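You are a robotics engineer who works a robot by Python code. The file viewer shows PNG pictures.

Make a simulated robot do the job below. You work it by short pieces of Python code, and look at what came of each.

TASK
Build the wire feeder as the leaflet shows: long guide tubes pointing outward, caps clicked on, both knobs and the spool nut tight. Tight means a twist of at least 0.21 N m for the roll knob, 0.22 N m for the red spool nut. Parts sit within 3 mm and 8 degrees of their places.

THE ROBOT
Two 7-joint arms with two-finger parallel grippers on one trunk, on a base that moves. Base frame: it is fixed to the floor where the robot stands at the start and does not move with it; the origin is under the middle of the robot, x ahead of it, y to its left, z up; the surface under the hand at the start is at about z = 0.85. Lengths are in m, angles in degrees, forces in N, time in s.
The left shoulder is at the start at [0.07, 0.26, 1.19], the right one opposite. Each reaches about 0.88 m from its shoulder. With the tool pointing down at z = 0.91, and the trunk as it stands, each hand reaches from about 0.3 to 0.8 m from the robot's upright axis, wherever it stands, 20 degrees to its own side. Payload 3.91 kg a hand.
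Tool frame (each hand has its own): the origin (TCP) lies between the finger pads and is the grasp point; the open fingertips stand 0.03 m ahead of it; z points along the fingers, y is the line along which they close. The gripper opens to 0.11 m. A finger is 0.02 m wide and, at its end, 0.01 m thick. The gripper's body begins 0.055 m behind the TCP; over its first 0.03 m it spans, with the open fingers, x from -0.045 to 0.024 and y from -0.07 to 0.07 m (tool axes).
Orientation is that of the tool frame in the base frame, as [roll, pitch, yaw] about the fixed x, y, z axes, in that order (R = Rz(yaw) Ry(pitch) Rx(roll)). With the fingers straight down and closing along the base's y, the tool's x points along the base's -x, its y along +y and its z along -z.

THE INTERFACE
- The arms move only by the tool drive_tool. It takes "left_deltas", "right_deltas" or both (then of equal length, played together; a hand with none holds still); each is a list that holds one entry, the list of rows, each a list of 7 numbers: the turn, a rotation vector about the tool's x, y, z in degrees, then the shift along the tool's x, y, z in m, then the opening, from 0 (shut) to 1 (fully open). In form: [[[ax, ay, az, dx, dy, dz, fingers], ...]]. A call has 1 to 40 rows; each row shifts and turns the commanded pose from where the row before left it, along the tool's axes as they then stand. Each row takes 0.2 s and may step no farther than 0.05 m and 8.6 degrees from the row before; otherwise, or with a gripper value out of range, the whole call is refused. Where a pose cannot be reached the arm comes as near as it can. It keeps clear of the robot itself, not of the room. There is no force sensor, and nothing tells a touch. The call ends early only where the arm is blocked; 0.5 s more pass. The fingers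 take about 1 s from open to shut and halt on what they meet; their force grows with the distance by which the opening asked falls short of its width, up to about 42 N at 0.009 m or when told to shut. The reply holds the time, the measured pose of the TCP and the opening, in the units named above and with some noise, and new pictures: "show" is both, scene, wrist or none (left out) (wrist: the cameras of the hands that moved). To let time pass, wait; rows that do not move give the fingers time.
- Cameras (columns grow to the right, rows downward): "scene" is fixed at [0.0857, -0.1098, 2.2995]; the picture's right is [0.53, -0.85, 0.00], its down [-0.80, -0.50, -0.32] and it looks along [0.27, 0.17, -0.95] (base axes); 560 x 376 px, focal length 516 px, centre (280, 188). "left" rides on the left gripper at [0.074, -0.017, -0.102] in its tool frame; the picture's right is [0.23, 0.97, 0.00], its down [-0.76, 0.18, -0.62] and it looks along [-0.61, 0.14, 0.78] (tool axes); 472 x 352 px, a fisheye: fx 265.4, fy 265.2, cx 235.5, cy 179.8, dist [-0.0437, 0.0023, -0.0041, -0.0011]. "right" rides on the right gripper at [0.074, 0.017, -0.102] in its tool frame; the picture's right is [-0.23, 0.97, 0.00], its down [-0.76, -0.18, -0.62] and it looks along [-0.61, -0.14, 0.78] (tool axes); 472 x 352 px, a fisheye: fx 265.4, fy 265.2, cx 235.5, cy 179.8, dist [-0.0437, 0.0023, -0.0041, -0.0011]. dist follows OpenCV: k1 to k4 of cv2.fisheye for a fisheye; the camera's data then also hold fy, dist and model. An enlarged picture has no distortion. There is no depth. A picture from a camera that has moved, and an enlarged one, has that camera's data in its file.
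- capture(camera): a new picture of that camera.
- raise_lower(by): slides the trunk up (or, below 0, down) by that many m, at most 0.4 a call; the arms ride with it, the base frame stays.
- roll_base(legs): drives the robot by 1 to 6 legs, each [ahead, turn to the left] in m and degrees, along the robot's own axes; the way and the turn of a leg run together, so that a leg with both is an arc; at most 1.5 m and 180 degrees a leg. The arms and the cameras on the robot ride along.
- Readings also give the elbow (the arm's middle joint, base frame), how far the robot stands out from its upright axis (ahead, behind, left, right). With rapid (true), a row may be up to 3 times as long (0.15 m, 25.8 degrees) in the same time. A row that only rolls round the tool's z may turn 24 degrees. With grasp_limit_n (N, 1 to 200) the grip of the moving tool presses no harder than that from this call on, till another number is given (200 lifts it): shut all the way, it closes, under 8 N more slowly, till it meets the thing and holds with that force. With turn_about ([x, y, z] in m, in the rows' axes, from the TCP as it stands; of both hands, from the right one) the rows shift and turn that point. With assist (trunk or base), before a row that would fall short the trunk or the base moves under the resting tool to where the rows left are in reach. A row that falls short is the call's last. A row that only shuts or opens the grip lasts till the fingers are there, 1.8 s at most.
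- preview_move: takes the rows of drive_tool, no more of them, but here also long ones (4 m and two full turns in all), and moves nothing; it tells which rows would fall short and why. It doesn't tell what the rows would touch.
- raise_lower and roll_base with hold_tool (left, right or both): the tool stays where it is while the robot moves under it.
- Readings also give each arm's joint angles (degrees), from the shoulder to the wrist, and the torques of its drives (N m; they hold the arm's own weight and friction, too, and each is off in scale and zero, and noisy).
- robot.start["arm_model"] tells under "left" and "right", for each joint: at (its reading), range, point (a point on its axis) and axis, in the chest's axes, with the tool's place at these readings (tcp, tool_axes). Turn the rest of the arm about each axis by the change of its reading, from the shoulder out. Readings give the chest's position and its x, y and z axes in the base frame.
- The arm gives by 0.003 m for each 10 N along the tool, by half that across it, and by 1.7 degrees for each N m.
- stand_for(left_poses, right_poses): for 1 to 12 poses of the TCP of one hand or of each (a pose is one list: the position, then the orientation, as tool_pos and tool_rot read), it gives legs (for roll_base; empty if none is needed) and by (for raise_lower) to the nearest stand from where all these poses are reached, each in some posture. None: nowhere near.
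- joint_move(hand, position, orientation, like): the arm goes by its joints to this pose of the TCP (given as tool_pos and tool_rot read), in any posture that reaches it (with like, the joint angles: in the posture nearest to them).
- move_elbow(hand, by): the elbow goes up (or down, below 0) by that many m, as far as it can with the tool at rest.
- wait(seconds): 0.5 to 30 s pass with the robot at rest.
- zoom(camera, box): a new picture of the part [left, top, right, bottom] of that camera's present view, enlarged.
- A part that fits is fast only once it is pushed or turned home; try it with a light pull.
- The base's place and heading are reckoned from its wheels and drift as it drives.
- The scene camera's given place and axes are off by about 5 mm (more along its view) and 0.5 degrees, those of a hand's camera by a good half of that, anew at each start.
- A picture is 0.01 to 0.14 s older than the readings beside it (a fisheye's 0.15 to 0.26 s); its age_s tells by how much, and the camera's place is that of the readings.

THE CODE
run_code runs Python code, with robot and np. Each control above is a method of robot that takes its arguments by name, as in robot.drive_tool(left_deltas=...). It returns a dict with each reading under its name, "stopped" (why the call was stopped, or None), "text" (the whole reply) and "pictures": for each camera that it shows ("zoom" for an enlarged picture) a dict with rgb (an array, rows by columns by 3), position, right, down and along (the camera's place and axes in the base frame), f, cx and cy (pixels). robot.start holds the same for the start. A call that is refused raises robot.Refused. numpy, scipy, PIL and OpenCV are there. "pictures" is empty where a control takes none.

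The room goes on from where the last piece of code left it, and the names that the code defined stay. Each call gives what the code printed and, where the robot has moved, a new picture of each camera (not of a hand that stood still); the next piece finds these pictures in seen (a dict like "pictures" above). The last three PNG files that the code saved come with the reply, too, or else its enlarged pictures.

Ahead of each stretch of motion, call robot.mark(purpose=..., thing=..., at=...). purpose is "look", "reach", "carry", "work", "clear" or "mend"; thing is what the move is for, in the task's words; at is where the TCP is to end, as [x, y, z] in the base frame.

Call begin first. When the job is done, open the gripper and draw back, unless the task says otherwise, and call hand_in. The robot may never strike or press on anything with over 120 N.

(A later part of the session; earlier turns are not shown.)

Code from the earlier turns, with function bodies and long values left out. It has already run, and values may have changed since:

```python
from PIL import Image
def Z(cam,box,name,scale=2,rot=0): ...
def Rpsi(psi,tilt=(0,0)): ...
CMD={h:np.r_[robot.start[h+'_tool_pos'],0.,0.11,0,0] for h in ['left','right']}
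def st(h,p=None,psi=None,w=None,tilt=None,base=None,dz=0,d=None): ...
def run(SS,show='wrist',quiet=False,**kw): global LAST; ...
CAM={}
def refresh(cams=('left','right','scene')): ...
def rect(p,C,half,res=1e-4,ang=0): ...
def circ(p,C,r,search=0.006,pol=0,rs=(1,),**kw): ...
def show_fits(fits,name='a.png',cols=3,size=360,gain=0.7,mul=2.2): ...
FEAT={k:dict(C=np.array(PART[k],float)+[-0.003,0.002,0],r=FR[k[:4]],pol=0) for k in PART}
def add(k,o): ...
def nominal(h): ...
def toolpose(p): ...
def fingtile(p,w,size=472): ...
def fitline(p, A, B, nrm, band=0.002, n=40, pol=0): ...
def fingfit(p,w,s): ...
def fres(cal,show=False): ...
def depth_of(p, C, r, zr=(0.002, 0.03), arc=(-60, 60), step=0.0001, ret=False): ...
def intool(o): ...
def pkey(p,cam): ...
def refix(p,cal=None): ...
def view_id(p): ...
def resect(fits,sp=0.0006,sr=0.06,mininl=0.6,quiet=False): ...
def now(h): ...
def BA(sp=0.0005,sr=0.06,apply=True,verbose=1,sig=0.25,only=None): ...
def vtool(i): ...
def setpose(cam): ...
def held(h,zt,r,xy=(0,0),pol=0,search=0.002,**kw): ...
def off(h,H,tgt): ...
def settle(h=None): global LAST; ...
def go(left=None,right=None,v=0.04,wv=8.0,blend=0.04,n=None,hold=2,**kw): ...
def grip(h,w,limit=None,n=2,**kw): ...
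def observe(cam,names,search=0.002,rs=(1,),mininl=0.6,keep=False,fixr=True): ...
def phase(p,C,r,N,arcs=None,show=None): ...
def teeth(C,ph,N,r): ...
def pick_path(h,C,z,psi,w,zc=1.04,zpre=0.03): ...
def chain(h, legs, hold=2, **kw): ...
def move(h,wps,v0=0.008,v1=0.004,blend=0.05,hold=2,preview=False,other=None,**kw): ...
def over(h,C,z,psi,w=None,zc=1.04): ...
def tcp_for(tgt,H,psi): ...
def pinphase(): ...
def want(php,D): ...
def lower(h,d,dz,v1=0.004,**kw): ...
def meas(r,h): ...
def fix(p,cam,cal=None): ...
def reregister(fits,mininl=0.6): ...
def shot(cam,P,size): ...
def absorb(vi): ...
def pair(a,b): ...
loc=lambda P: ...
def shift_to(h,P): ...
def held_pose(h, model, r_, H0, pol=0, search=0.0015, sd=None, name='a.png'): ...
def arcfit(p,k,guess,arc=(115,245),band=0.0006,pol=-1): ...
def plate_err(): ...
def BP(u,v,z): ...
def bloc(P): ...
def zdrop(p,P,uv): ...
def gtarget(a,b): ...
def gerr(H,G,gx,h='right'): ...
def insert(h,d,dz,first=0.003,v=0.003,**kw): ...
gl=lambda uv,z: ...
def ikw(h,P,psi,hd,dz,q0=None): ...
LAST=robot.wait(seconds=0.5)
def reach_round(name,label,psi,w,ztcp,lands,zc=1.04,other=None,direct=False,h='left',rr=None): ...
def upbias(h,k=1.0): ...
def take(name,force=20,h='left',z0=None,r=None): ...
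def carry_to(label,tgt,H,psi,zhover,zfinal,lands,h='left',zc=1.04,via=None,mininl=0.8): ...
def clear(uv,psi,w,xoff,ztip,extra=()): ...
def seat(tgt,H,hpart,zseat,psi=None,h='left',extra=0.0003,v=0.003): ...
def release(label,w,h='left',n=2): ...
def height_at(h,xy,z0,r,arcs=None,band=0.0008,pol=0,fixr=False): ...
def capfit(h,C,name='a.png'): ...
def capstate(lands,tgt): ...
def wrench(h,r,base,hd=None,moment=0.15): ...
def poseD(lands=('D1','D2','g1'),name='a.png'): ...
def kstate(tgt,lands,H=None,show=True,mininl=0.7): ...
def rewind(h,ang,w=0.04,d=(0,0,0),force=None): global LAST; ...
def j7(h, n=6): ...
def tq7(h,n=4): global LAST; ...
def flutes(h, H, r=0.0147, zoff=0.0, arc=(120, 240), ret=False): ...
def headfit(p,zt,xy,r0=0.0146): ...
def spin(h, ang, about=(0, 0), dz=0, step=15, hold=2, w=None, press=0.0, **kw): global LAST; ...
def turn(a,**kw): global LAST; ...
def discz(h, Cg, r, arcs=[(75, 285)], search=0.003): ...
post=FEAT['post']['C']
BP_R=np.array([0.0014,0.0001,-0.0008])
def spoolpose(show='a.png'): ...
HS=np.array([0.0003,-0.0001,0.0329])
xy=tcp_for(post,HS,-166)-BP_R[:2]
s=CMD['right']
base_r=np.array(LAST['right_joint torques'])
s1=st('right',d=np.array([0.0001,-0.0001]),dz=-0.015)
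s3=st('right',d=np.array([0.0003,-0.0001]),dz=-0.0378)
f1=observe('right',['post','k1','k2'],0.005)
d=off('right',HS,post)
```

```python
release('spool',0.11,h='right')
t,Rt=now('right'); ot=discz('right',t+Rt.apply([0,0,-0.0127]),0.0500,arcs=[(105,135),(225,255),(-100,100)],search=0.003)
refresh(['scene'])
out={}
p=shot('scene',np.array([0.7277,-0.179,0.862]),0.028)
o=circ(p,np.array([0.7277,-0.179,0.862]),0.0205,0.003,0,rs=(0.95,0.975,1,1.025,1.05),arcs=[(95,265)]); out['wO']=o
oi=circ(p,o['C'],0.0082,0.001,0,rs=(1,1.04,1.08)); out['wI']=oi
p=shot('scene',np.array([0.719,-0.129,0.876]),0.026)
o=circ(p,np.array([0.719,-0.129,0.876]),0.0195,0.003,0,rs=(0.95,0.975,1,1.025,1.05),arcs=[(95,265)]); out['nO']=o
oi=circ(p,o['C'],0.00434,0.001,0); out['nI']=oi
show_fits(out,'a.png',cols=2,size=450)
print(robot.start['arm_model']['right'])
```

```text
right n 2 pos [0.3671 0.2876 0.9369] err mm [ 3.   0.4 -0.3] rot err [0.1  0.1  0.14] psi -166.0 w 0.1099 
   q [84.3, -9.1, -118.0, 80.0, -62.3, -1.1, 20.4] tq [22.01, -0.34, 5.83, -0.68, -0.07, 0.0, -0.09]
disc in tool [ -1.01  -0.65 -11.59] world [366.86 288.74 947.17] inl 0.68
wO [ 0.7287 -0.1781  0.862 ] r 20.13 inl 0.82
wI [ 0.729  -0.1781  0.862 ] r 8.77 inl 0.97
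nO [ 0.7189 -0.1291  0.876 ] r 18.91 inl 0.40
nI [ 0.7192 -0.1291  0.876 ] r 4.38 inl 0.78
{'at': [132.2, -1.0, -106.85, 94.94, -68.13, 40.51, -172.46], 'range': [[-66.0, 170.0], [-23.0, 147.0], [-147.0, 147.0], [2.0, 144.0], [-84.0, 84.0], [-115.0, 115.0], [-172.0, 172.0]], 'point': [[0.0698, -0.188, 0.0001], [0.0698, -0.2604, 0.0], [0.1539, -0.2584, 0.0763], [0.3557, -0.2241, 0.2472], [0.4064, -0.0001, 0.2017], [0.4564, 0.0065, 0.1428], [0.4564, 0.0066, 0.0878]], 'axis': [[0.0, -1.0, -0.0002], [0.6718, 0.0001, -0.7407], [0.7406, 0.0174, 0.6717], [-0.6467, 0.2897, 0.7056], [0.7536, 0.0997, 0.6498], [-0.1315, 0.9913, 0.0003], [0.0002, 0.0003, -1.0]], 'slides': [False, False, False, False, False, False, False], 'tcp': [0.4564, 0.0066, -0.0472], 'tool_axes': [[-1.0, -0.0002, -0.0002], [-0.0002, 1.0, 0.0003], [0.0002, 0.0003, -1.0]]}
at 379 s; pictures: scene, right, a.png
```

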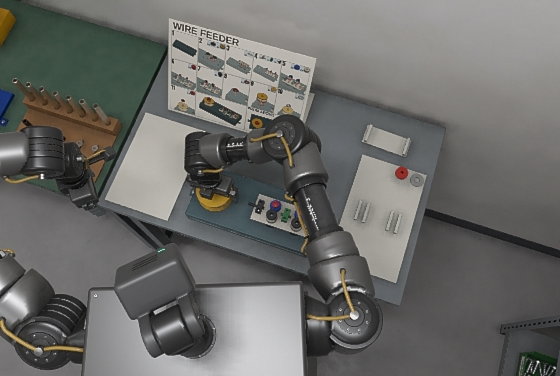

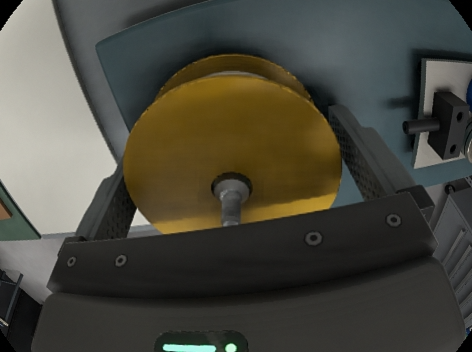

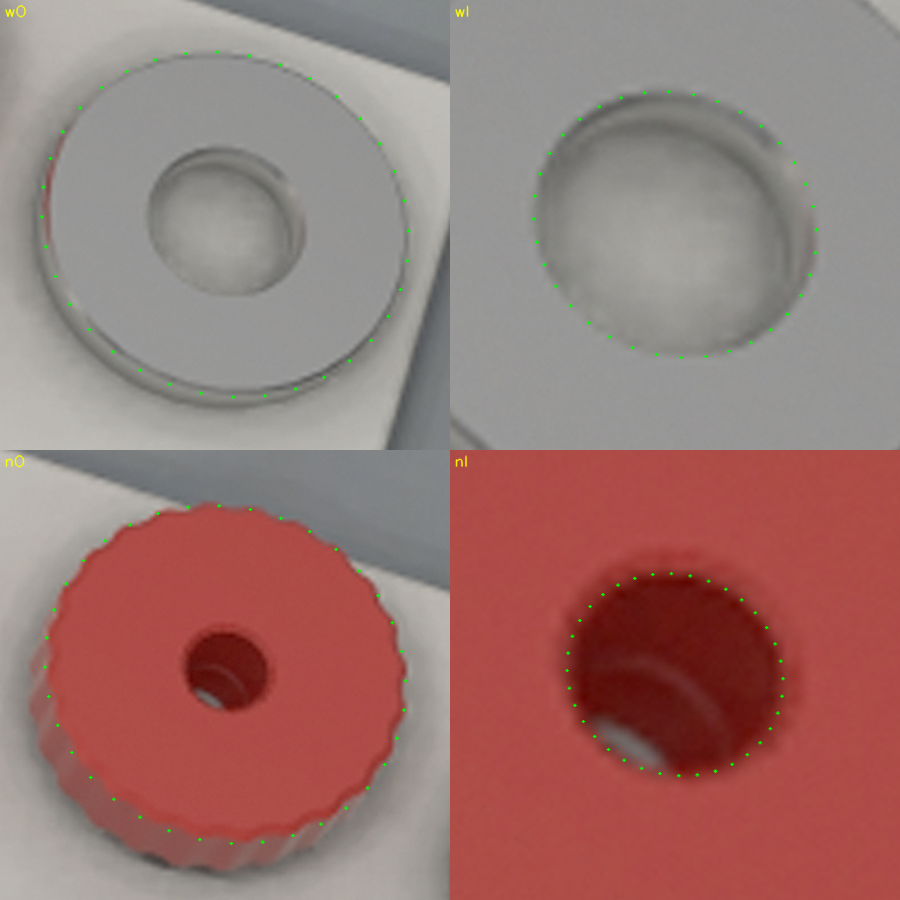

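```python
FEAT['washerO']=dict(C=np.array([0.7289,-0.1781,0.8615]),r=0.02,pol=0); FEAT['washer']['C']=np.array([0.7289,-0.1781,0.8615]); FEAT['washer']['r']=0.0082
FEAT['nut']['C']=np.array([0.7192,-0.1291,0.876])
C=FEAT['washerO']['C']; P_=C[:2]-np.array([0.0015,0.0]); s=CMD['right']
robot.mark(purpose='reach',thing='washer',at=[float(C[0]),float(C[1]),0.889])
r=move('right',[st('right',[s[0],s[1],1.055]),st('right',[0.56,0.02,1.055],-120,0.07),st('right',[P_[0],P_[1],0.99],-80,0.054),st('right',[P_[0],P_[1],0.901],-80,0.054)],v0=0.006,v1=0.005,blend=0.04)
Image.fromarray(CAM['right']['rgb']).resize((944,704)).save('b.png')
o=discz('right',C,0.01997,arcs=[(75,285)],search=0.004)
ob=held('right',o['T'][2],0.0082,xy=o['T'][:2],arcs=[(-85,85)]); print(np.round(ob['T']*1e3,2),ob['r'],ob['inl'])
show_fits({'o':o,'b':ob},'a.png',cols=2,size=500)
```

```text
right n 25 pos [ 0.7294 -0.1786  0.9006] err mm [ 2.  -0.5 -0.4] rot err [0.2  0.   0.34] psi -80.0 w 0.0542 
   q [81.2, 52.8, -124.9, 66.6, -48.9, 10.4, -136.3] tq [19.63, 4.15, 4.51, -2.25, -0.08, -0.01, 0.01]
disc in tool [ 1.27  0.53 37.88] world [ 728.63 -176.83  863.62] inl 0.80
[ 1.55  0.53 37.88] 0.007980043372137289 0.9122807017543859
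o [ 0.7285 -0.178   0.8615] r 20.28 inl 0.80
b [ 0.7286 -0.1766  0.8636] r 7.98 inl 0.91
at 384 s; pictures: scene, right, b.png, a.png
```

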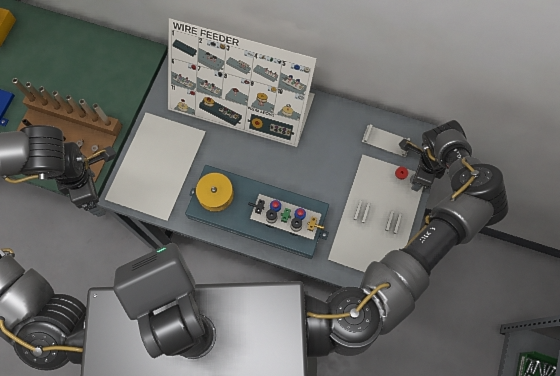

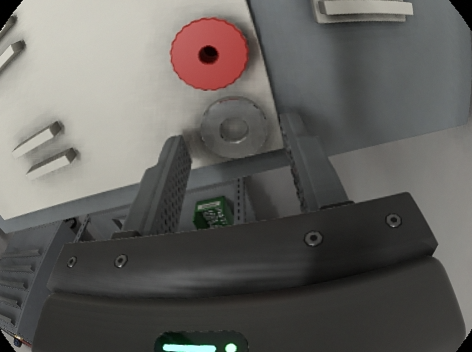

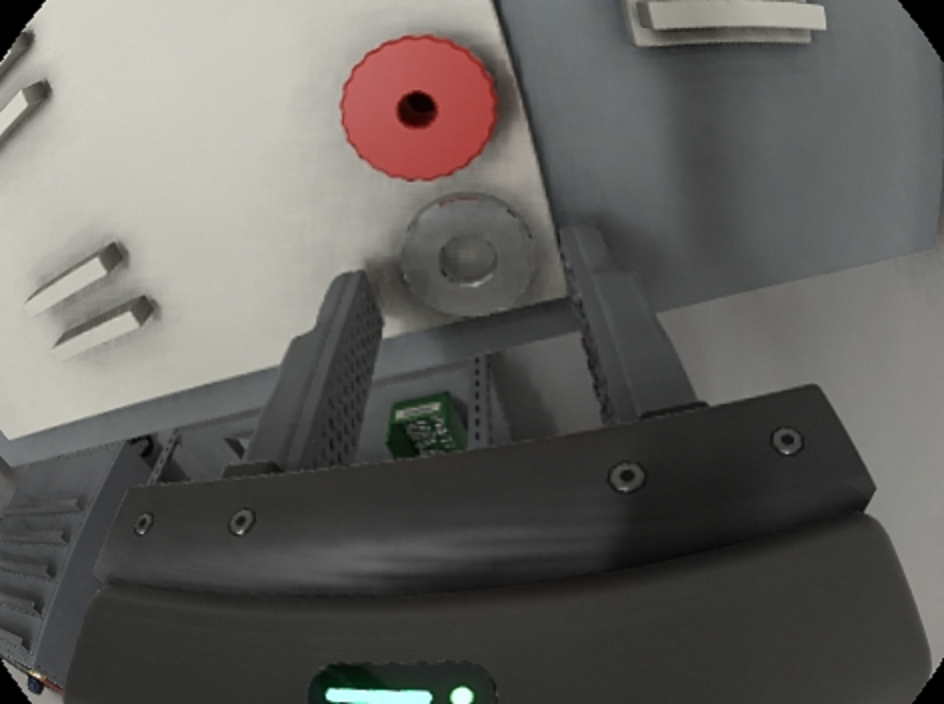

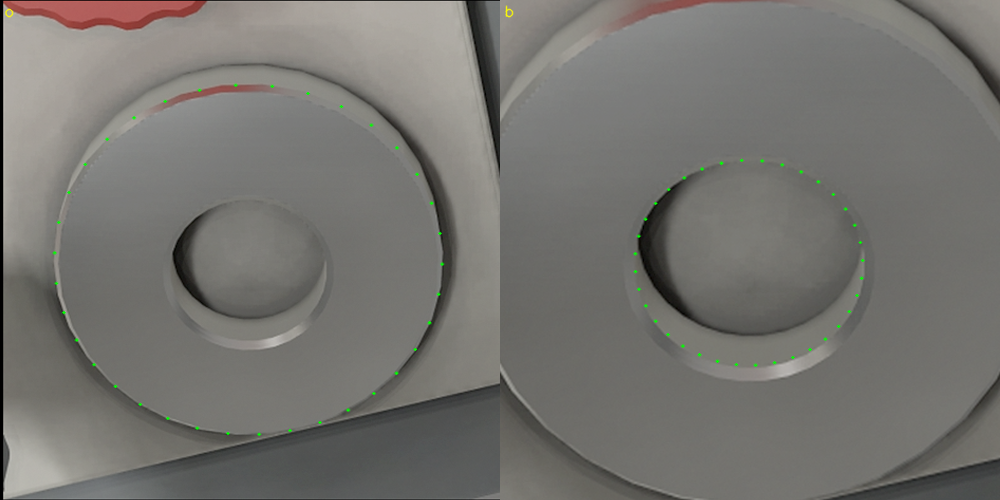

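```python
base_r=np.array(LAST['right_joint torques'])
dd=Rpsi(-80).apply([0.0011,0.0005,0])
s1=st('right',d=dd,dz=-0.004); s2=st('right',d=dd,dz=-0.008); s3=st('right',d=dd,dz=-0.0112,w=0.050); s4=st('right',base=s3,w=0.0)
r=run({'right':np.array([s1,s2,s3,s3,s4,s4,s4])},grasp_limit_n=16); CAM['right']=r['pictures']['right']
t,Rt=now('right')
o=discz('right',t+Rt.apply([0,0,0.027]),0.01997,arcs=[(115,245)],search=0.003)
ob=held('right',o['T'][2],0.008,xy=o['T'][:2]); print(np.round(ob['T']*1e3,2),ob['r'],ob['inl']); print(wrench('right',LAST,base_r))
show_fits({'o':o,'b':ob},'a.png',cols=2,size=500)
```

```text
right n 7 pos [ 0.7302 -0.179   0.8908] err mm [ 2.5 -2.   1. ] rot err [-0.2   0.1   0.34] psi -80.0 w 0.039 
   q [79.6, 52.2, -124.6, 65.3, -47.4, 10.5, -136.3] tq [17.79, 3.46, 3.63, -1.9, 0.16, -0.06, -0.11]
disc in tool [ 0.2  -0.17 27.59] world [ 728.71 -176.98  864.09] inl 0.91
[ 0.21 -0.11 27.59] 0.008075608423523452 0.925
[ 0.82 -0.04 -5.75  0.01  0.    0.12]
o [ 0.7287 -0.1766  0.8647] r 19.88 inl 0.91
b [ 0.7288 -0.177   0.8641] r 8.08 inl 0.93
at 387 s; pictures: scene, right, a.png
```

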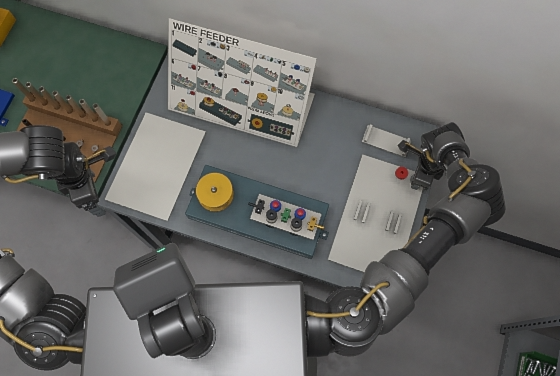

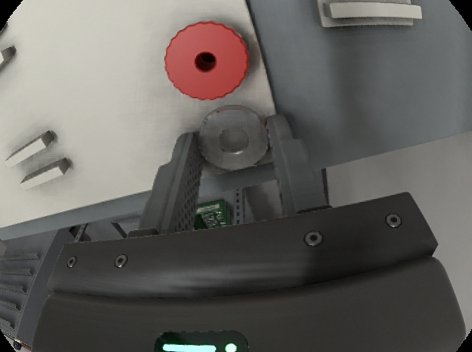

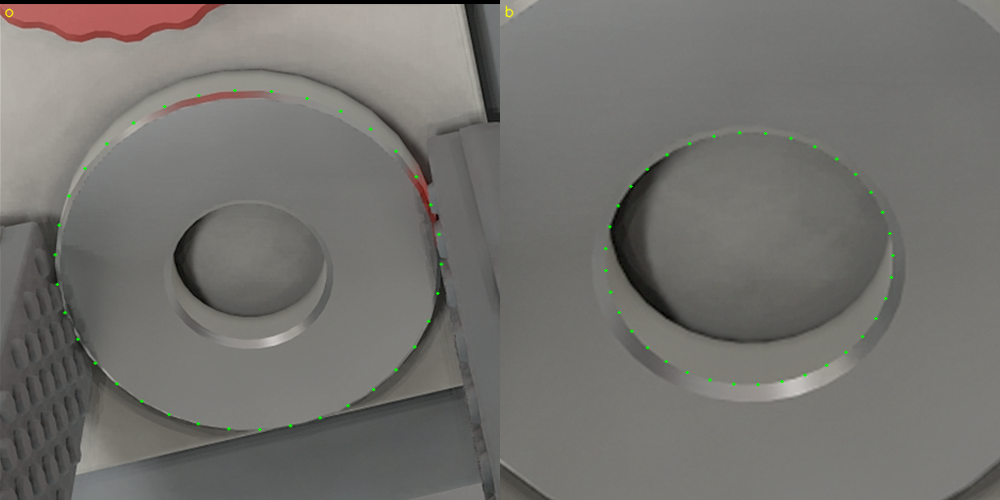

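```python
HW=np.array([0.0002,-0.0001,0.0276])
robot.mark(purpose='carry',thing='washer',at=[float(post[0]),float(post[1]),0.982])
xy=tcp_for(post,HW,-80)-np.array([0.0009,-0.0001]); s=CMD['right']
r=move('right',[st('right',[s[0],s[1],0.99]),st('right',[0.56,0.02,1.055]),st('right',[xy[0],xy[1],1.055]),st('right',[xy[0],xy[1],1.008])],v0=0.005,v1=0.004,blend=0.05)
Image.fromarray(CAM['right']['rgb']).resize((944,704)).save('b.png')
f1=observe('right',['post','k1','k2'],0.005)
t,Rt=now('right'); o=discz('right',t+Rt.apply(HW),0.01997,arcs=[(115,245)],search=0.003)
osp=discz('right',np.r_[post[:2],0.9495],0.0500,arcs=[(-100,100)],search=0.004)
show_fits({**f1,'w':o,'sp':osp},'a.png',cols=3,size=330)
```

```text
right n 24 pos [0.3661 0.2878 1.0075] err mm [ 2.7  1.  -0.5] rot err [-0.    0.1   0.24] psi -80.0 w 0.039 
   q [91.2, -7.3, -112.2, 87.1, -67.7, 2.3, -61.0] tq [23.73, 1.43, 5.96, -1.2, -0.11, -0.1, -0.03]
disc in tool [-1.65 -0.66 30.34] world [364.81 286.54 975.68] inl 0.93
disc in tool [ 0.02  0.37 58.25] world [365.48 288.37 947.77] inl 0.73
post [0.3649 0.2887 0.971 ] r 2.95 inl 1.00
k1 [0.3847 0.1591 0.9365] r 2.86 inl 0.49
k2 [0.4094 0.1559 0.9365] r 2.86 inl 0.41
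w [0.3649 0.2881 0.9784] r 19.55 inl 0.93
sp [0.3655 0.2892 0.9495] r 49.46 inl 0.73
at 392 s; pictures: scene, right, b.png, a.png
```

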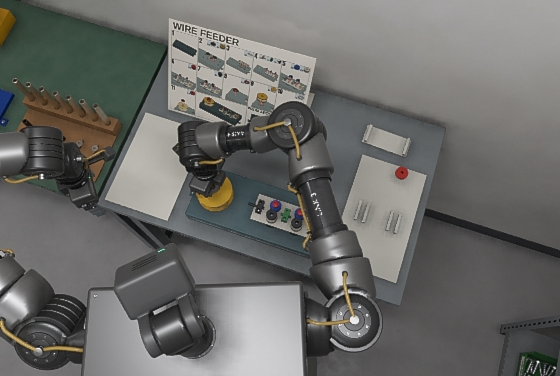

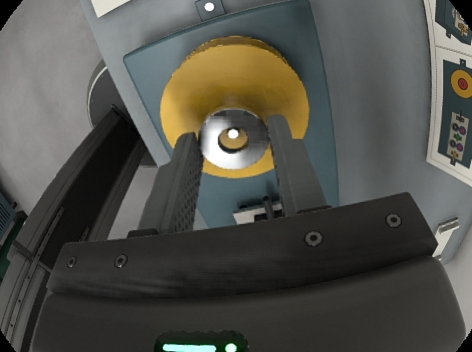

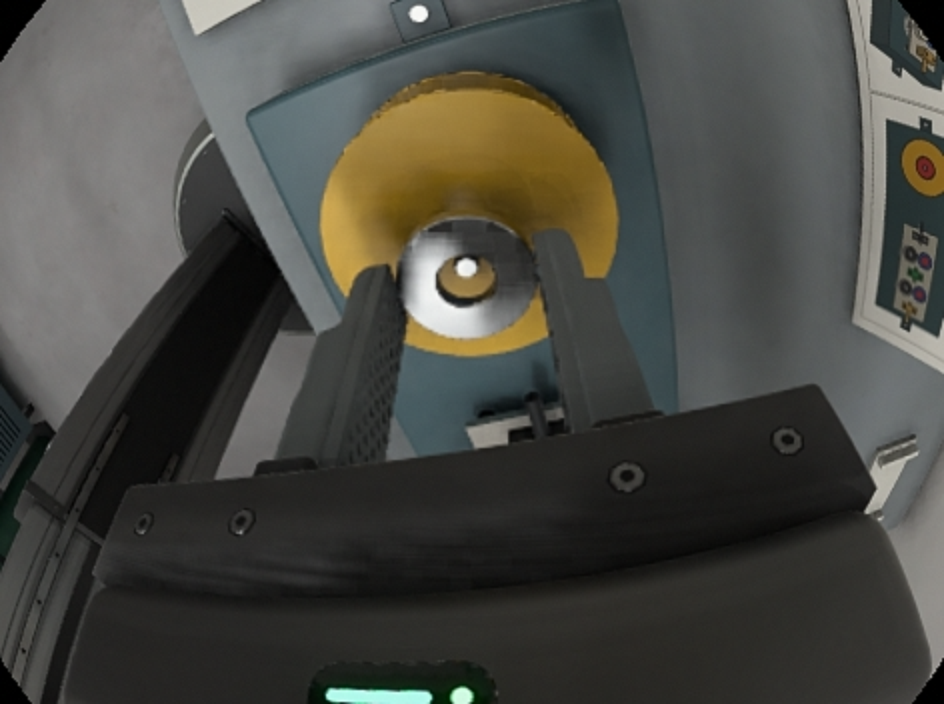

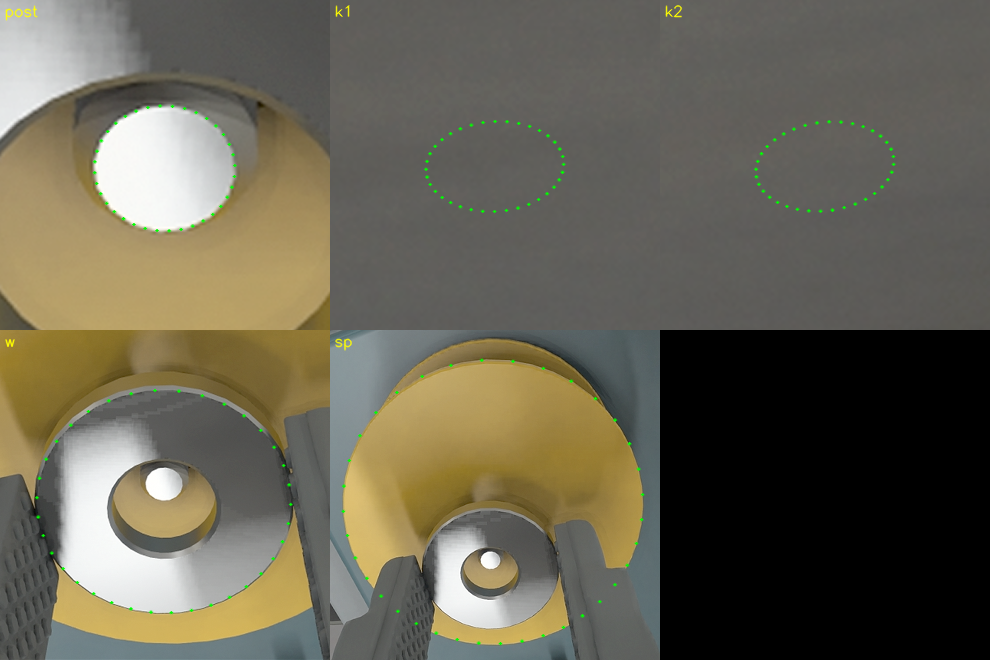

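```python
base_r=np.array(LAST['right_joint torques'])
s1=st('right',d=np.array([0.0002,0.0001]),dz=-0.010); s3=st('right',d=np.array([0.0004,0.0002]),dz=-0.0252)
r=move('right',[s1,s3],v0=0.004,v1=0.002,blend=0.002)
f1=observe('right',['post'],0.004)
t,Rt=now('right'); ob=held('right',HW[2],0.00807,xy=HW[:2],arcs=[(-100,100)]); print(np.round(ob['T']*1e3,2),ob['r'],ob['inl'])
osp=discz('right',np.r_[post[:2],0.9495],0.0500,arcs=[(-100,100),(150,210)],search=0.004); print(wrench('right',LAST,base_r))
show_fits({**f1,'w':ob,'sp':osp},'a.png',cols=3,size=330)
Z('right',[170,80,300,200],'b.png',scale=2)
```

```text
right n 7 pos [0.3648 0.2866 0.9832] err mm [ 1.  -0.4  0.4] rot err [-0.    0.1   0.24] psi -80.0 w 0.039 
   q [88.7, -7.9, -113.9, 84.8, -66.2, 0.8, -62.5] tq [23.58, 1.25, 6.49, -0.94, 0.0, -0.15, 0.06]
[ 0.27 -0.16 27.6 ] 0.008038293769719283 0.6268656716417911
disc in tool [-0.05  0.07 33.37] world [365.42 287.35 949.37] inl 0.67
[-0.22  0.49  0.56 -0.02 -0.07 -0.09]
post [0.3648 0.2873 0.971 ] r 2.95 inl 0.79
w [0.3651 0.2876 0.9551] r 8.04 inl 0.63
sp [0.3654 0.2874 0.9495] r 49.95 inl 0.67
at 394 s; pictures: scene, right, a.png, b.png
```

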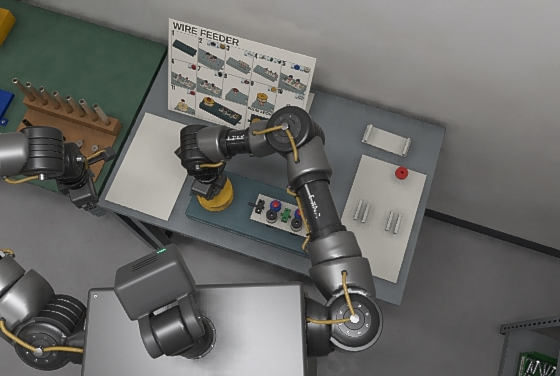

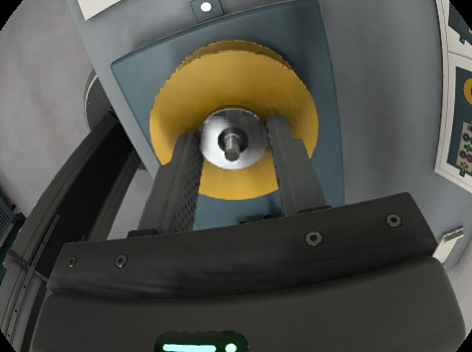

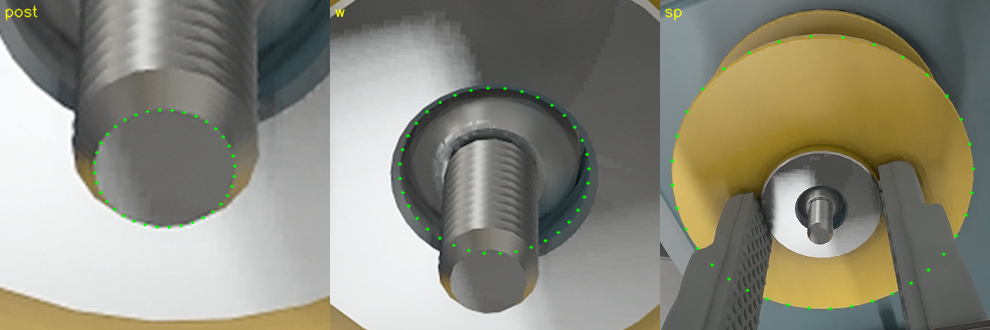

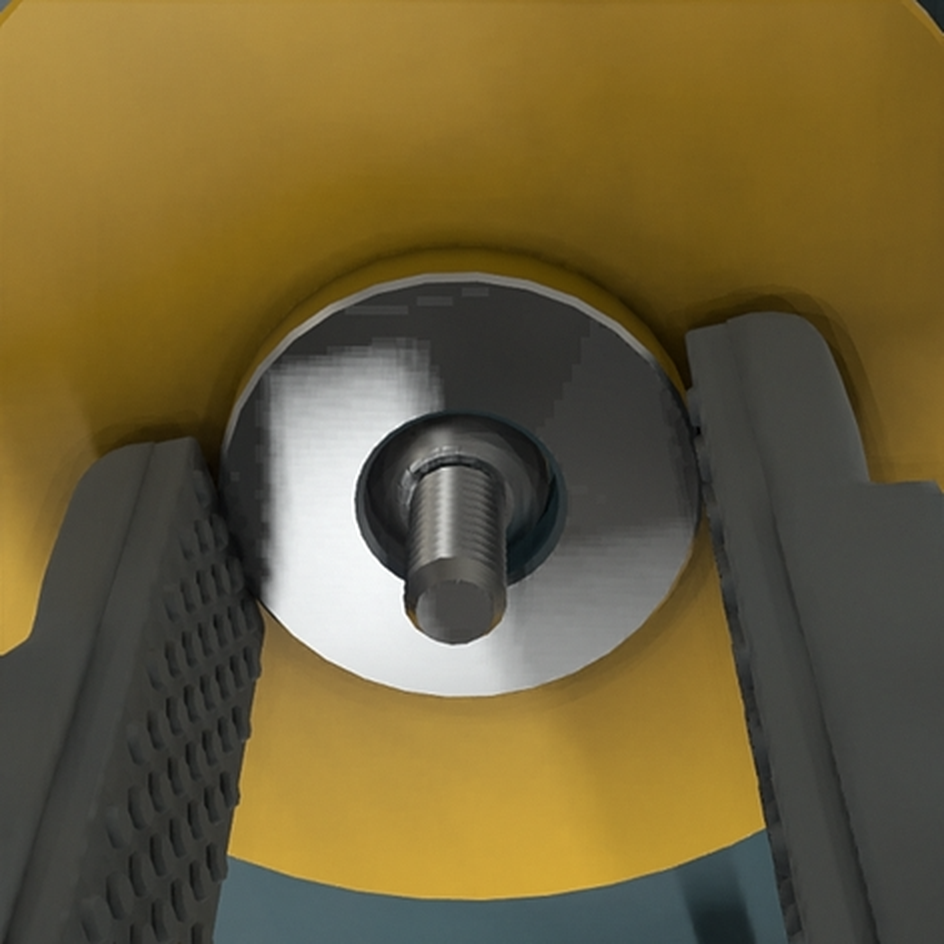

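```python
s1=st('right',dz=-0.001); s2=st('right',base=s1,w=0.054)
robot.mark(purpose='clear',thing='washer',at=[float(post[0]),float(post[1]),0.982])
r=run({'right':np.array([s1,s1,s2,s2])}); CAM['right']=r['pictures']['right']
Z('right',[170,80,300,200],'c.png',scale=1)
C=FEAT['nut']['C']; P_=C[:2]-np.array([0.0022,-0.0013]); s=CMD['right']
robot.mark(purpose='reach',thing='red spool nut',at=[float(C[0]),float(C[1]),0.895])
r=move('right',[st('right',[s[0],s[1],1.05]),st('right',[0.56,0.04,1.05],-75),st('right',[P_[0],P_[1],0.99],-70),st('right',[P_[0],P_[1],0.895],-70)],v0=0.008,v1=0.005,blend=0.04)
Image.fromarray(CAM['right']['rgb']).resize((944,704)).save('b.png')
t,Rt=now('right'); ob=held('right',t[2]-0.876,0.00434,search=0.004); print(np.round(ob['T']*1e3,2),ob['r'],ob['inl'])
Z('right',[170,80,300,210],'a.png',scale=2)
```

```text
right n 4 pos [0.3664 0.2871 0.9809] err mm [ 2.6  0.1 -0.9] rot err [-0.    0.1   0.24] psi -80.0 w 0.0539 
   q [88.6, -7.7, -114.0, 84.8, -66.1, 0.6, -62.7] tq [22.32, -0.21, 6.43, -0.68, -0.03, 0.03, -0.13]
right n 22 pos [ 0.7188 -0.1277  0.8954] err mm [1.8 0.1 0.4] rot err [-0.3   0.1   0.34] psi -70.0 w 0.0539 
   q [81.3, 48.3, -124.9, 68.6, -48.7, 8.2, -140.3] tq [20.43, 3.12, 4.6, -1.96, -0.08, 0.03, -0.01]
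[-0.38  0.98 18.96] 0.0043128567902693 0.9916666666666667
at 400 s; pictures: scene, right, c.png, b.png, a.png
```

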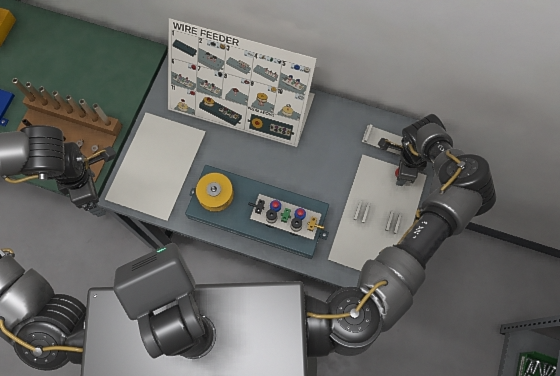

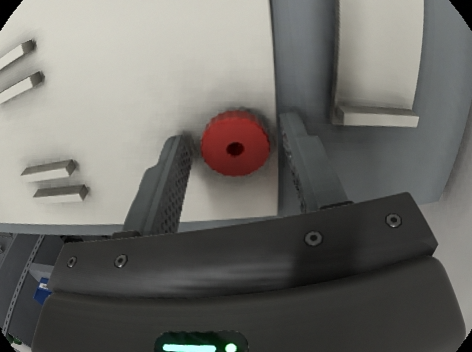

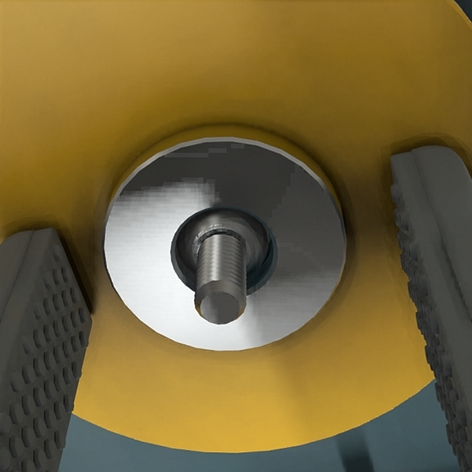

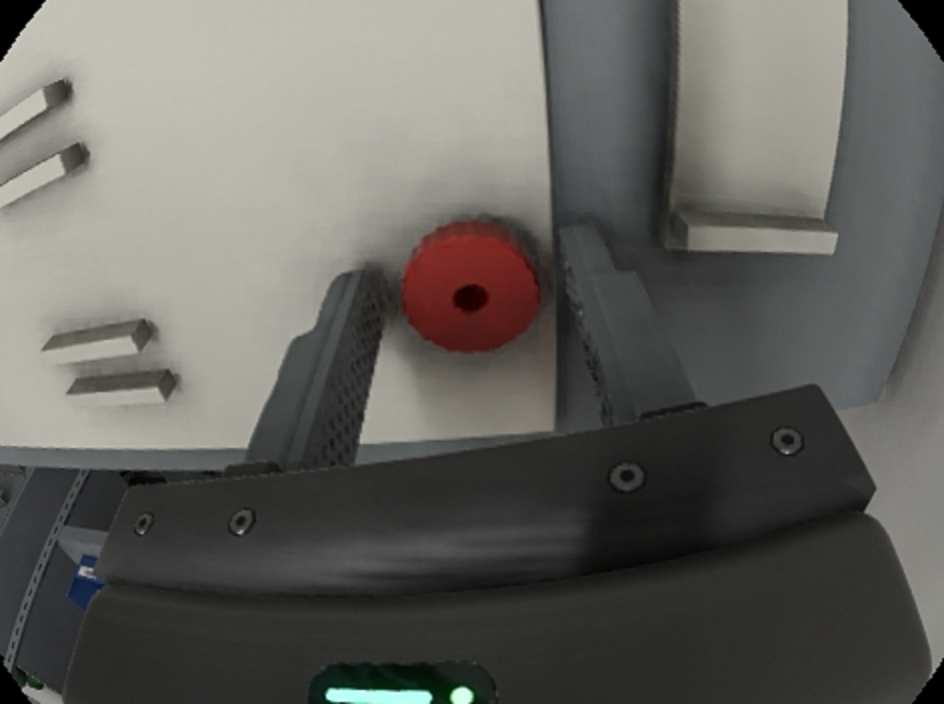

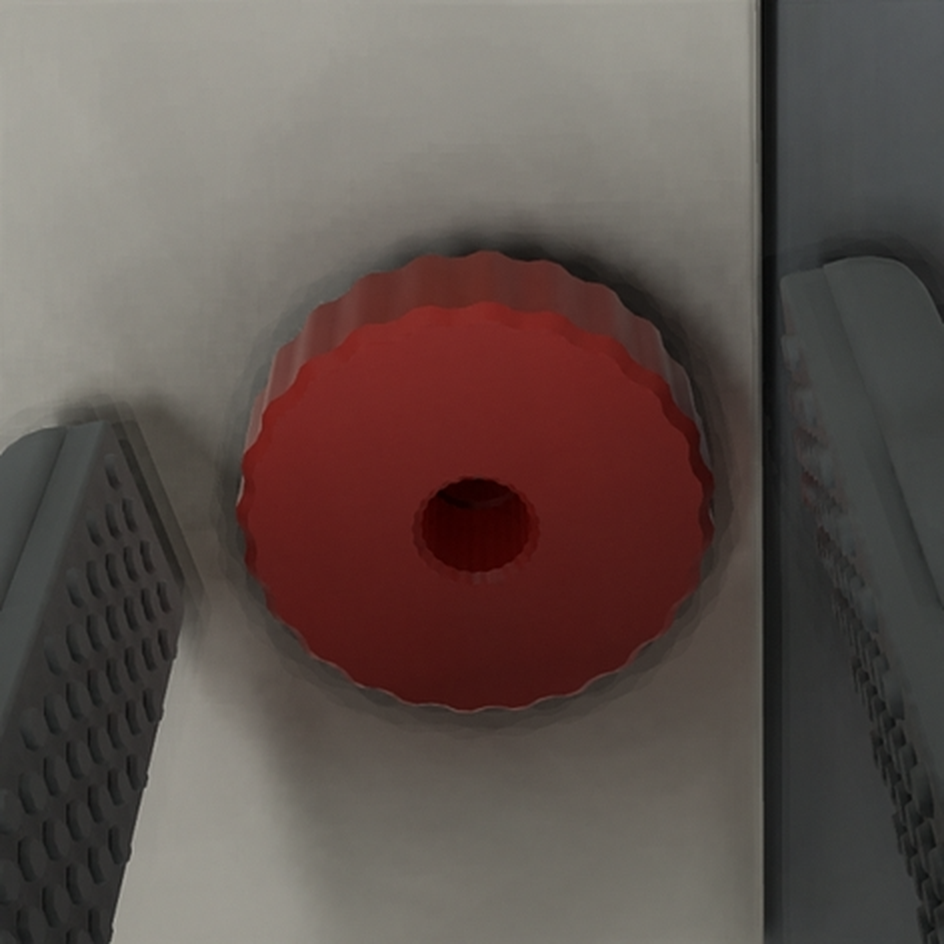

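```python
grip('right',0.0,16,n=3)
ob=held('right',0.019,0.00432,search=0.003); print(np.round(ob['T']*1e3,2),ob['r'],ob['inl']); HN=ob['T'].copy(); HNK=0.019
t,Rt=now('right'); oo=discz('right',t+Rt.apply(HN),0.0187,arcs=[(110,250)],search=0.002)
robot.mark(purpose='carry',thing='red spool nut',at=[float(post[0]),float(post[1]),0.998])
xy=tcp_for(post,HN,21)-np.array([0.0009,-0.0001]); s=CMD['right']
r=move('right',[st('right',[s[0],s[1],0.99]),st('right',[0.56,0.04,1.06],-42),st('right',[xy[0],xy[1],1.06],21),st('right',[xy[0],xy[1],1.0145],21)],v0=0.006,v1=0.004,blend=0.045)
Image.fromarray(CAM['right']['rgb']).resize((944,704)).save('b.png')
f1=observe('right',['k1','k2','g1','g2','kB'],0.005)
ob=held('right',HN[2],0.00432,xy=HN[:2]); print(np.round(ob['T']*1e3,2),ob['r'],ob['inl'])
show_fits({**f1,'n':ob},'a.png',cols=6,size=180)
t,Rt=resect(f1,sp=0.0015,mininl=0.7); d=off('right',HN,post)
osp=discz('right',np.r_[post[:2],0.9495],0.0500,arcs=[(-100,100),(150,210)],search=0.004)
```

```text
right n 3 pos [ 0.7192 -0.1276  0.8953] err mm [2.2 0.2 0.3] rot err [-0.3   0.1   0.24] psi -70.0 w 0.0367 
   q [81.2, 48.2, -124.9, 68.4, -48.7, 8.4, -140.4] tq [21.1, 2.85, 4.3, -1.58, -0.02, 0.09, -0.05]
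[-0.52 -0.09 19.  ] 0.004338314023504856 0.95
disc in tool [ 0.12 -0.09 18.95] world [ 719.11 -127.73  875.92] inl 0.30
right n 24 pos [0.3637 0.2874 1.0121] err mm [ 1.   0.5 -2.4] rot err [ 0.2  -0.3   0.04] psi 21.0 w 0.0367 
   q [94.6, -8.8, -117.0, 88.5, -62.6, 5.1, -159.5] tq [23.18, 1.42, 5.73, -0.88, -0.09, 0.03, -0.02]
[-0.47 -0.11 19.  ] 0.004363580861617951 0.9333333333333333
k1 [0.3858 0.158  0.9365] r 2.86 inl 1.00
k2 [0.407  0.1631 0.9365] r 2.86 inl 1.00
g1 [0.4003 0.0775 0.9365] r 2.86 inl 0.41
g2 [0.4244 0.0896 0.9365] r 2.86 inl 0.78
kB [0.389  0.1173 0.9565] r 4.32 inl 0.90
n [0.366  0.2888 0.9935] r 4.36 inl 0.93
resect {'k1': 0.02, 'k2': 0.02, 'g2': 0.04, 'kB': 0.03} d [-0.04 -0.03 -0.03] [-1.17 -1.86  1.32]
   tool [ 364.32  286.74 1013.87] - cmd [ 1.55 -0.11 -0.63] rot [ 0.22 -0.32  0.09]
part [364.96 286.81 994.88] to go [-0.77  0.04]
disc in tool [-0.28 -0.06 64.45] world [365.03 286.68 949.42] inl 0.77
at 406 s; pictures: scene, right, b.png, a.png
```

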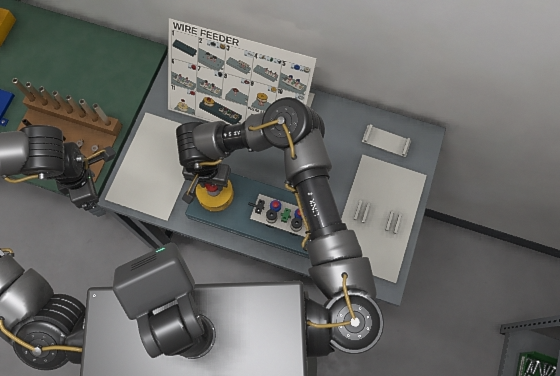

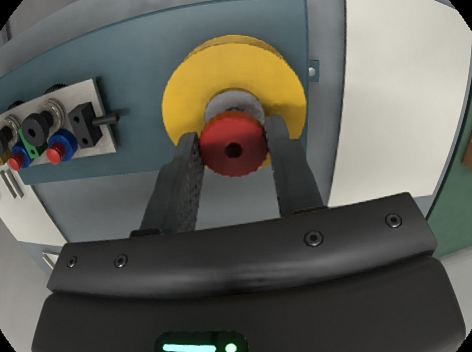

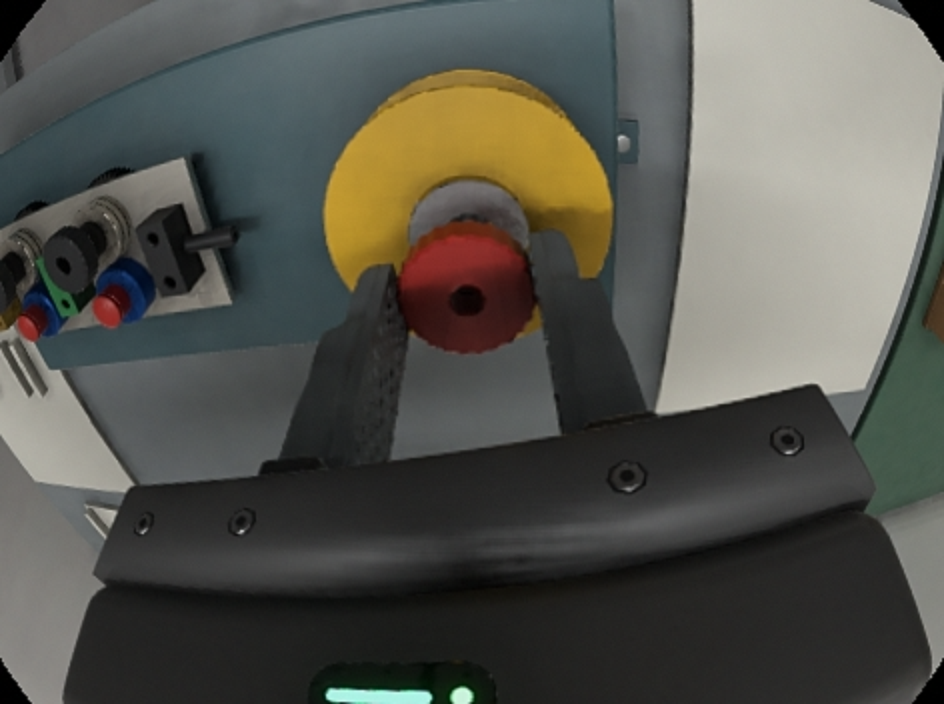

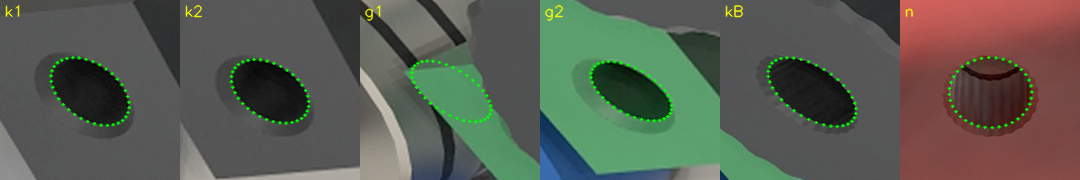

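```python
base_r=np.array([23.3,1.4,5.9,-0.9,-0.08,0.0,-0.04])
NL=['k1','k2','g2','kB']
def nstate(H=None,show=True,lands=NL):
    H=HN if H is None else H
    f1=observe('right',lands,0.004)
    try: t,Rt=resect(f1,sp=0.0015,mininl=0.7)
    except StopIteration: t,Rt=now('right'); print('no landmarks')
    o=held('right',H[2],0.00432,xy=H[:2],search=0.003); cam=np.array(o['p']['position']); dr=o['C']-cam; dr/=-dr[2]; k=np.dot((post[:2]-o['C'][:2]),dr[:2])/np.dot(dr[:2],dr[:2]); P=o['C']+k*dr
    print('   nut in tool',np.round(o['T']*1e3,2),'r %.2f inl %.2f'%(o['r']*1e3,o['inl']),'off axis',np.round((o['C']-post)[:2]*1e3,2),'foot z by hand %.2f'%((o['C'][2]-HNK)*1e3),'if on axis %.2f'%((P[2]-HNK)*1e3),'wrench',wrench('right',LAST,base_r))
    if show: tile_=show_fits({**f1,'nut':o},'a.png',cols=6,size=180)
    return t,Rt,o
r=insert('right',np.array([-0.0007,0.0]),-0.0130,first=0.003)
t,Rt,o=nstate()
```

```text
right n 6 pos [0.3643 0.2868 1.0006] err mm [ 2.3 -0.1 -0.9] rot err [ 0.2  -0.2   0.04] psi 21.0 w 0.0367 
   q [93.3, -9.2, -117.9, 87.5, -61.9, 4.3, -160.0] tq [23.7, 1.42, 6.39, -1.3, -0.07, 0.13, -0.02]
resect {'k1': 0.01, 'k2': 0.02, 'g2': 0.05, 'kB': 0.04} d [-0.05 -0.03 -0.01] [-0.71 -1.17 -0.94]
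   tool [ 363.26  286.67 1001.19] - cmd [ 1.18 -0.18 -0.31] rot [ 0.25 -0.29  0.07]
   nut in tool [-0.48 -0.09 19.  ] r 4.35 inl 0.93 off axis [-0.33 -0.14] foot z by hand 963.19 if on axis 962.65 wrench [-0.22 -0.    1.84 -0.    0.07 -0.02]
k1 [0.3866 0.1557 0.9365] r 2.86 inl 1.00
k2 [0.4081 0.1608 0.9365] r 2.86 inl 1.00
g2 [0.4257 0.0864 0.9365] r 2.86 inl 0.78
kB [0.3899 0.1141 0.9565] r 4.32 inl 0.77
nut [0.3639 0.2867 0.9822] r 4.35 inl 0.93
at 408 s; pictures: scene, right, a.png
```

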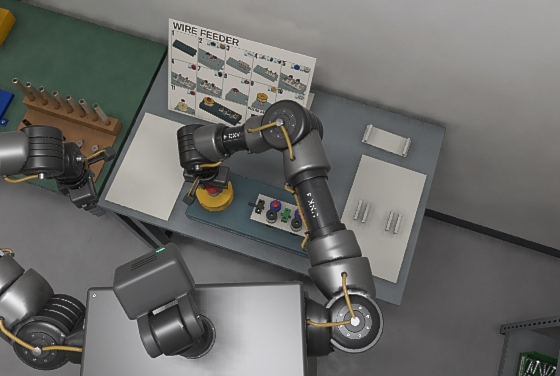

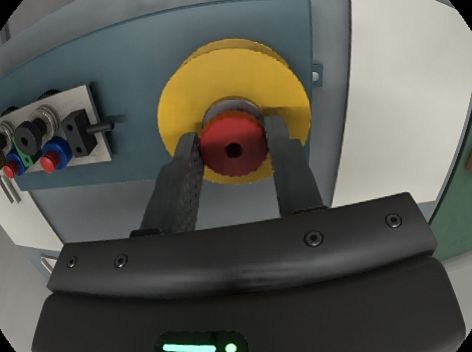

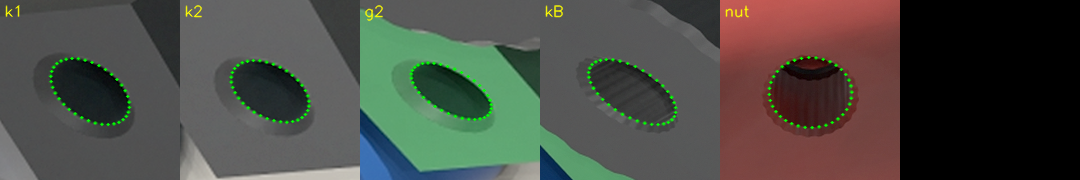

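```python
r=move('right',[st('right',d=np.array([0.0002,0.0001]),dz=-0.002),st('right',d=np.array([0.0003,0.0001]),dz=-0.0045)],v0=0.002,v1=0.002,blend=0.001)
t,Rt,o=nstate()
osp=discz('right',np.r_[post[:2],0.9495],0.0500,arcs=[(-100,100),(150,210)],search=0.004)
```

```text
right n 4 pos [0.3638 0.2876 0.9975] err mm [1.5 0.6 0.5] rot err [ 0.1  -0.2   0.04] psi 21.0 w 0.0367 
   q [93.0, -9.2, -118.2, 87.2, -61.7, 4.1, -160.3] tq [21.17, 1.81, 5.73, -0.85, 0.1, 0.01, 0.02]
resect {'k1': 0.04, 'k2': 0.02, 'g2': 0.02} d [-0.01 -0.01 -0.06] [-1.18 -1.68  1.14]
   tool [363.76 286.71 998.62] - cmd [ 1.39 -0.24  1.62] rot [ 0.16 -0.19  0.03]
   nut in tool [-0.42 -0.07 19.  ] r 4.33 inl 1.00 off axis [ 0.07 -0.09] foot z by hand 960.62 if on axis 960.71 wrench [ 0.03  0.46 -3.55  0.05  0.03 -0.06]
k1 [0.3861 0.1576 0.9365] r 2.86 inl 1.00
k2 [0.4072 0.1628 0.9365] r 2.86 inl 1.00
g2 [0.4248 0.0892 0.9365] r 2.86 inl 0.74
kB [0.3893 0.1168 0.9565] r 4.32 inl 0.65
nut [0.3643 0.2868 0.9796] r 4.33 inl 1.00
disc in tool [-0.89 -0.15 48.84] world [364.85 286.82 949.78] inl 0.90
at 409 s; pictures: scene, a.png
```

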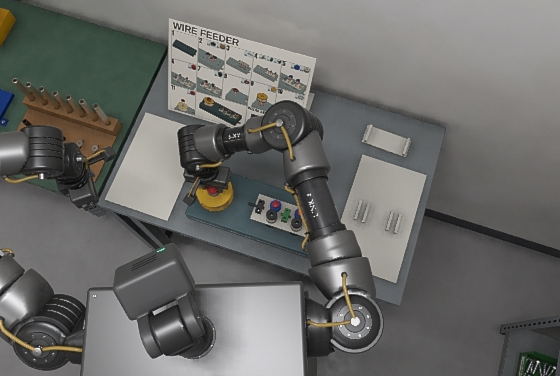

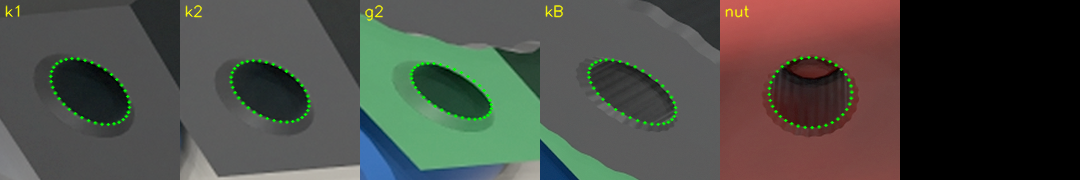

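```python
robot.mark(purpose='work',thing='red spool nut',at=[float(post[0]),float(post[1]),0.9935])
r=spin('right',324,about=(-0.0004,0),dz=-0.0008)
t,Rt,o=nstate(lands=['k1','k2','g1','g2','kB'])
osp=discz('right',np.r_[post[:2],0.9495],0.0500,arcs=[(-100,100),(150,210)],search=0.004)
```

```text
psi -303.0 err [1.1 0.1 0. ] rot err [0.2  0.2  0.04] w 0.0367 q [86.2, -6.4, -106.7, 84.8, -73.6, -2.3, 158.5] tq [23.05, 0.63, 6.18, 0.26, 0.05, -0.14, 0.01] 
resect {'k1': 0.04, 'k2': 0.04, 'kB': 0.06} d [-0.04  0.04  0.07] [-0.68 -0.7   0.54]
   tool [365.03 286.71 997.12] - cmd [ 2.5  -0.05  0.92] rot [ 0.15  0.12 -0.05]
   nut in tool [-0.48 -0.09 19.  ] r 4.34 inl 0.97 off axis [1.2  0.15] foot z by hand 959.11 if on axis 960.69 wrench [-0.64  0.74 -0.05 -0.06 -0.23 -0.04]
k1 [0.386  0.1559 0.9365] r 2.86 inl 0.97
k2 [0.4073 0.1609 0.9365] r 2.86 inl 1.00
g1 [0.4029 0.0819 0.9365] r 2.86 inl 0.62
kB [0.389  0.115  0.9565] r 4.32 inl 0.80
nut [0.3654 0.287  0.9781] r 4.34 inl 0.97
disc in tool [-0.81 -0.39 47.68] world [365.85 287.02 949.43] inl 0.80
at 414 s; pictures: scene, right, a.png
```

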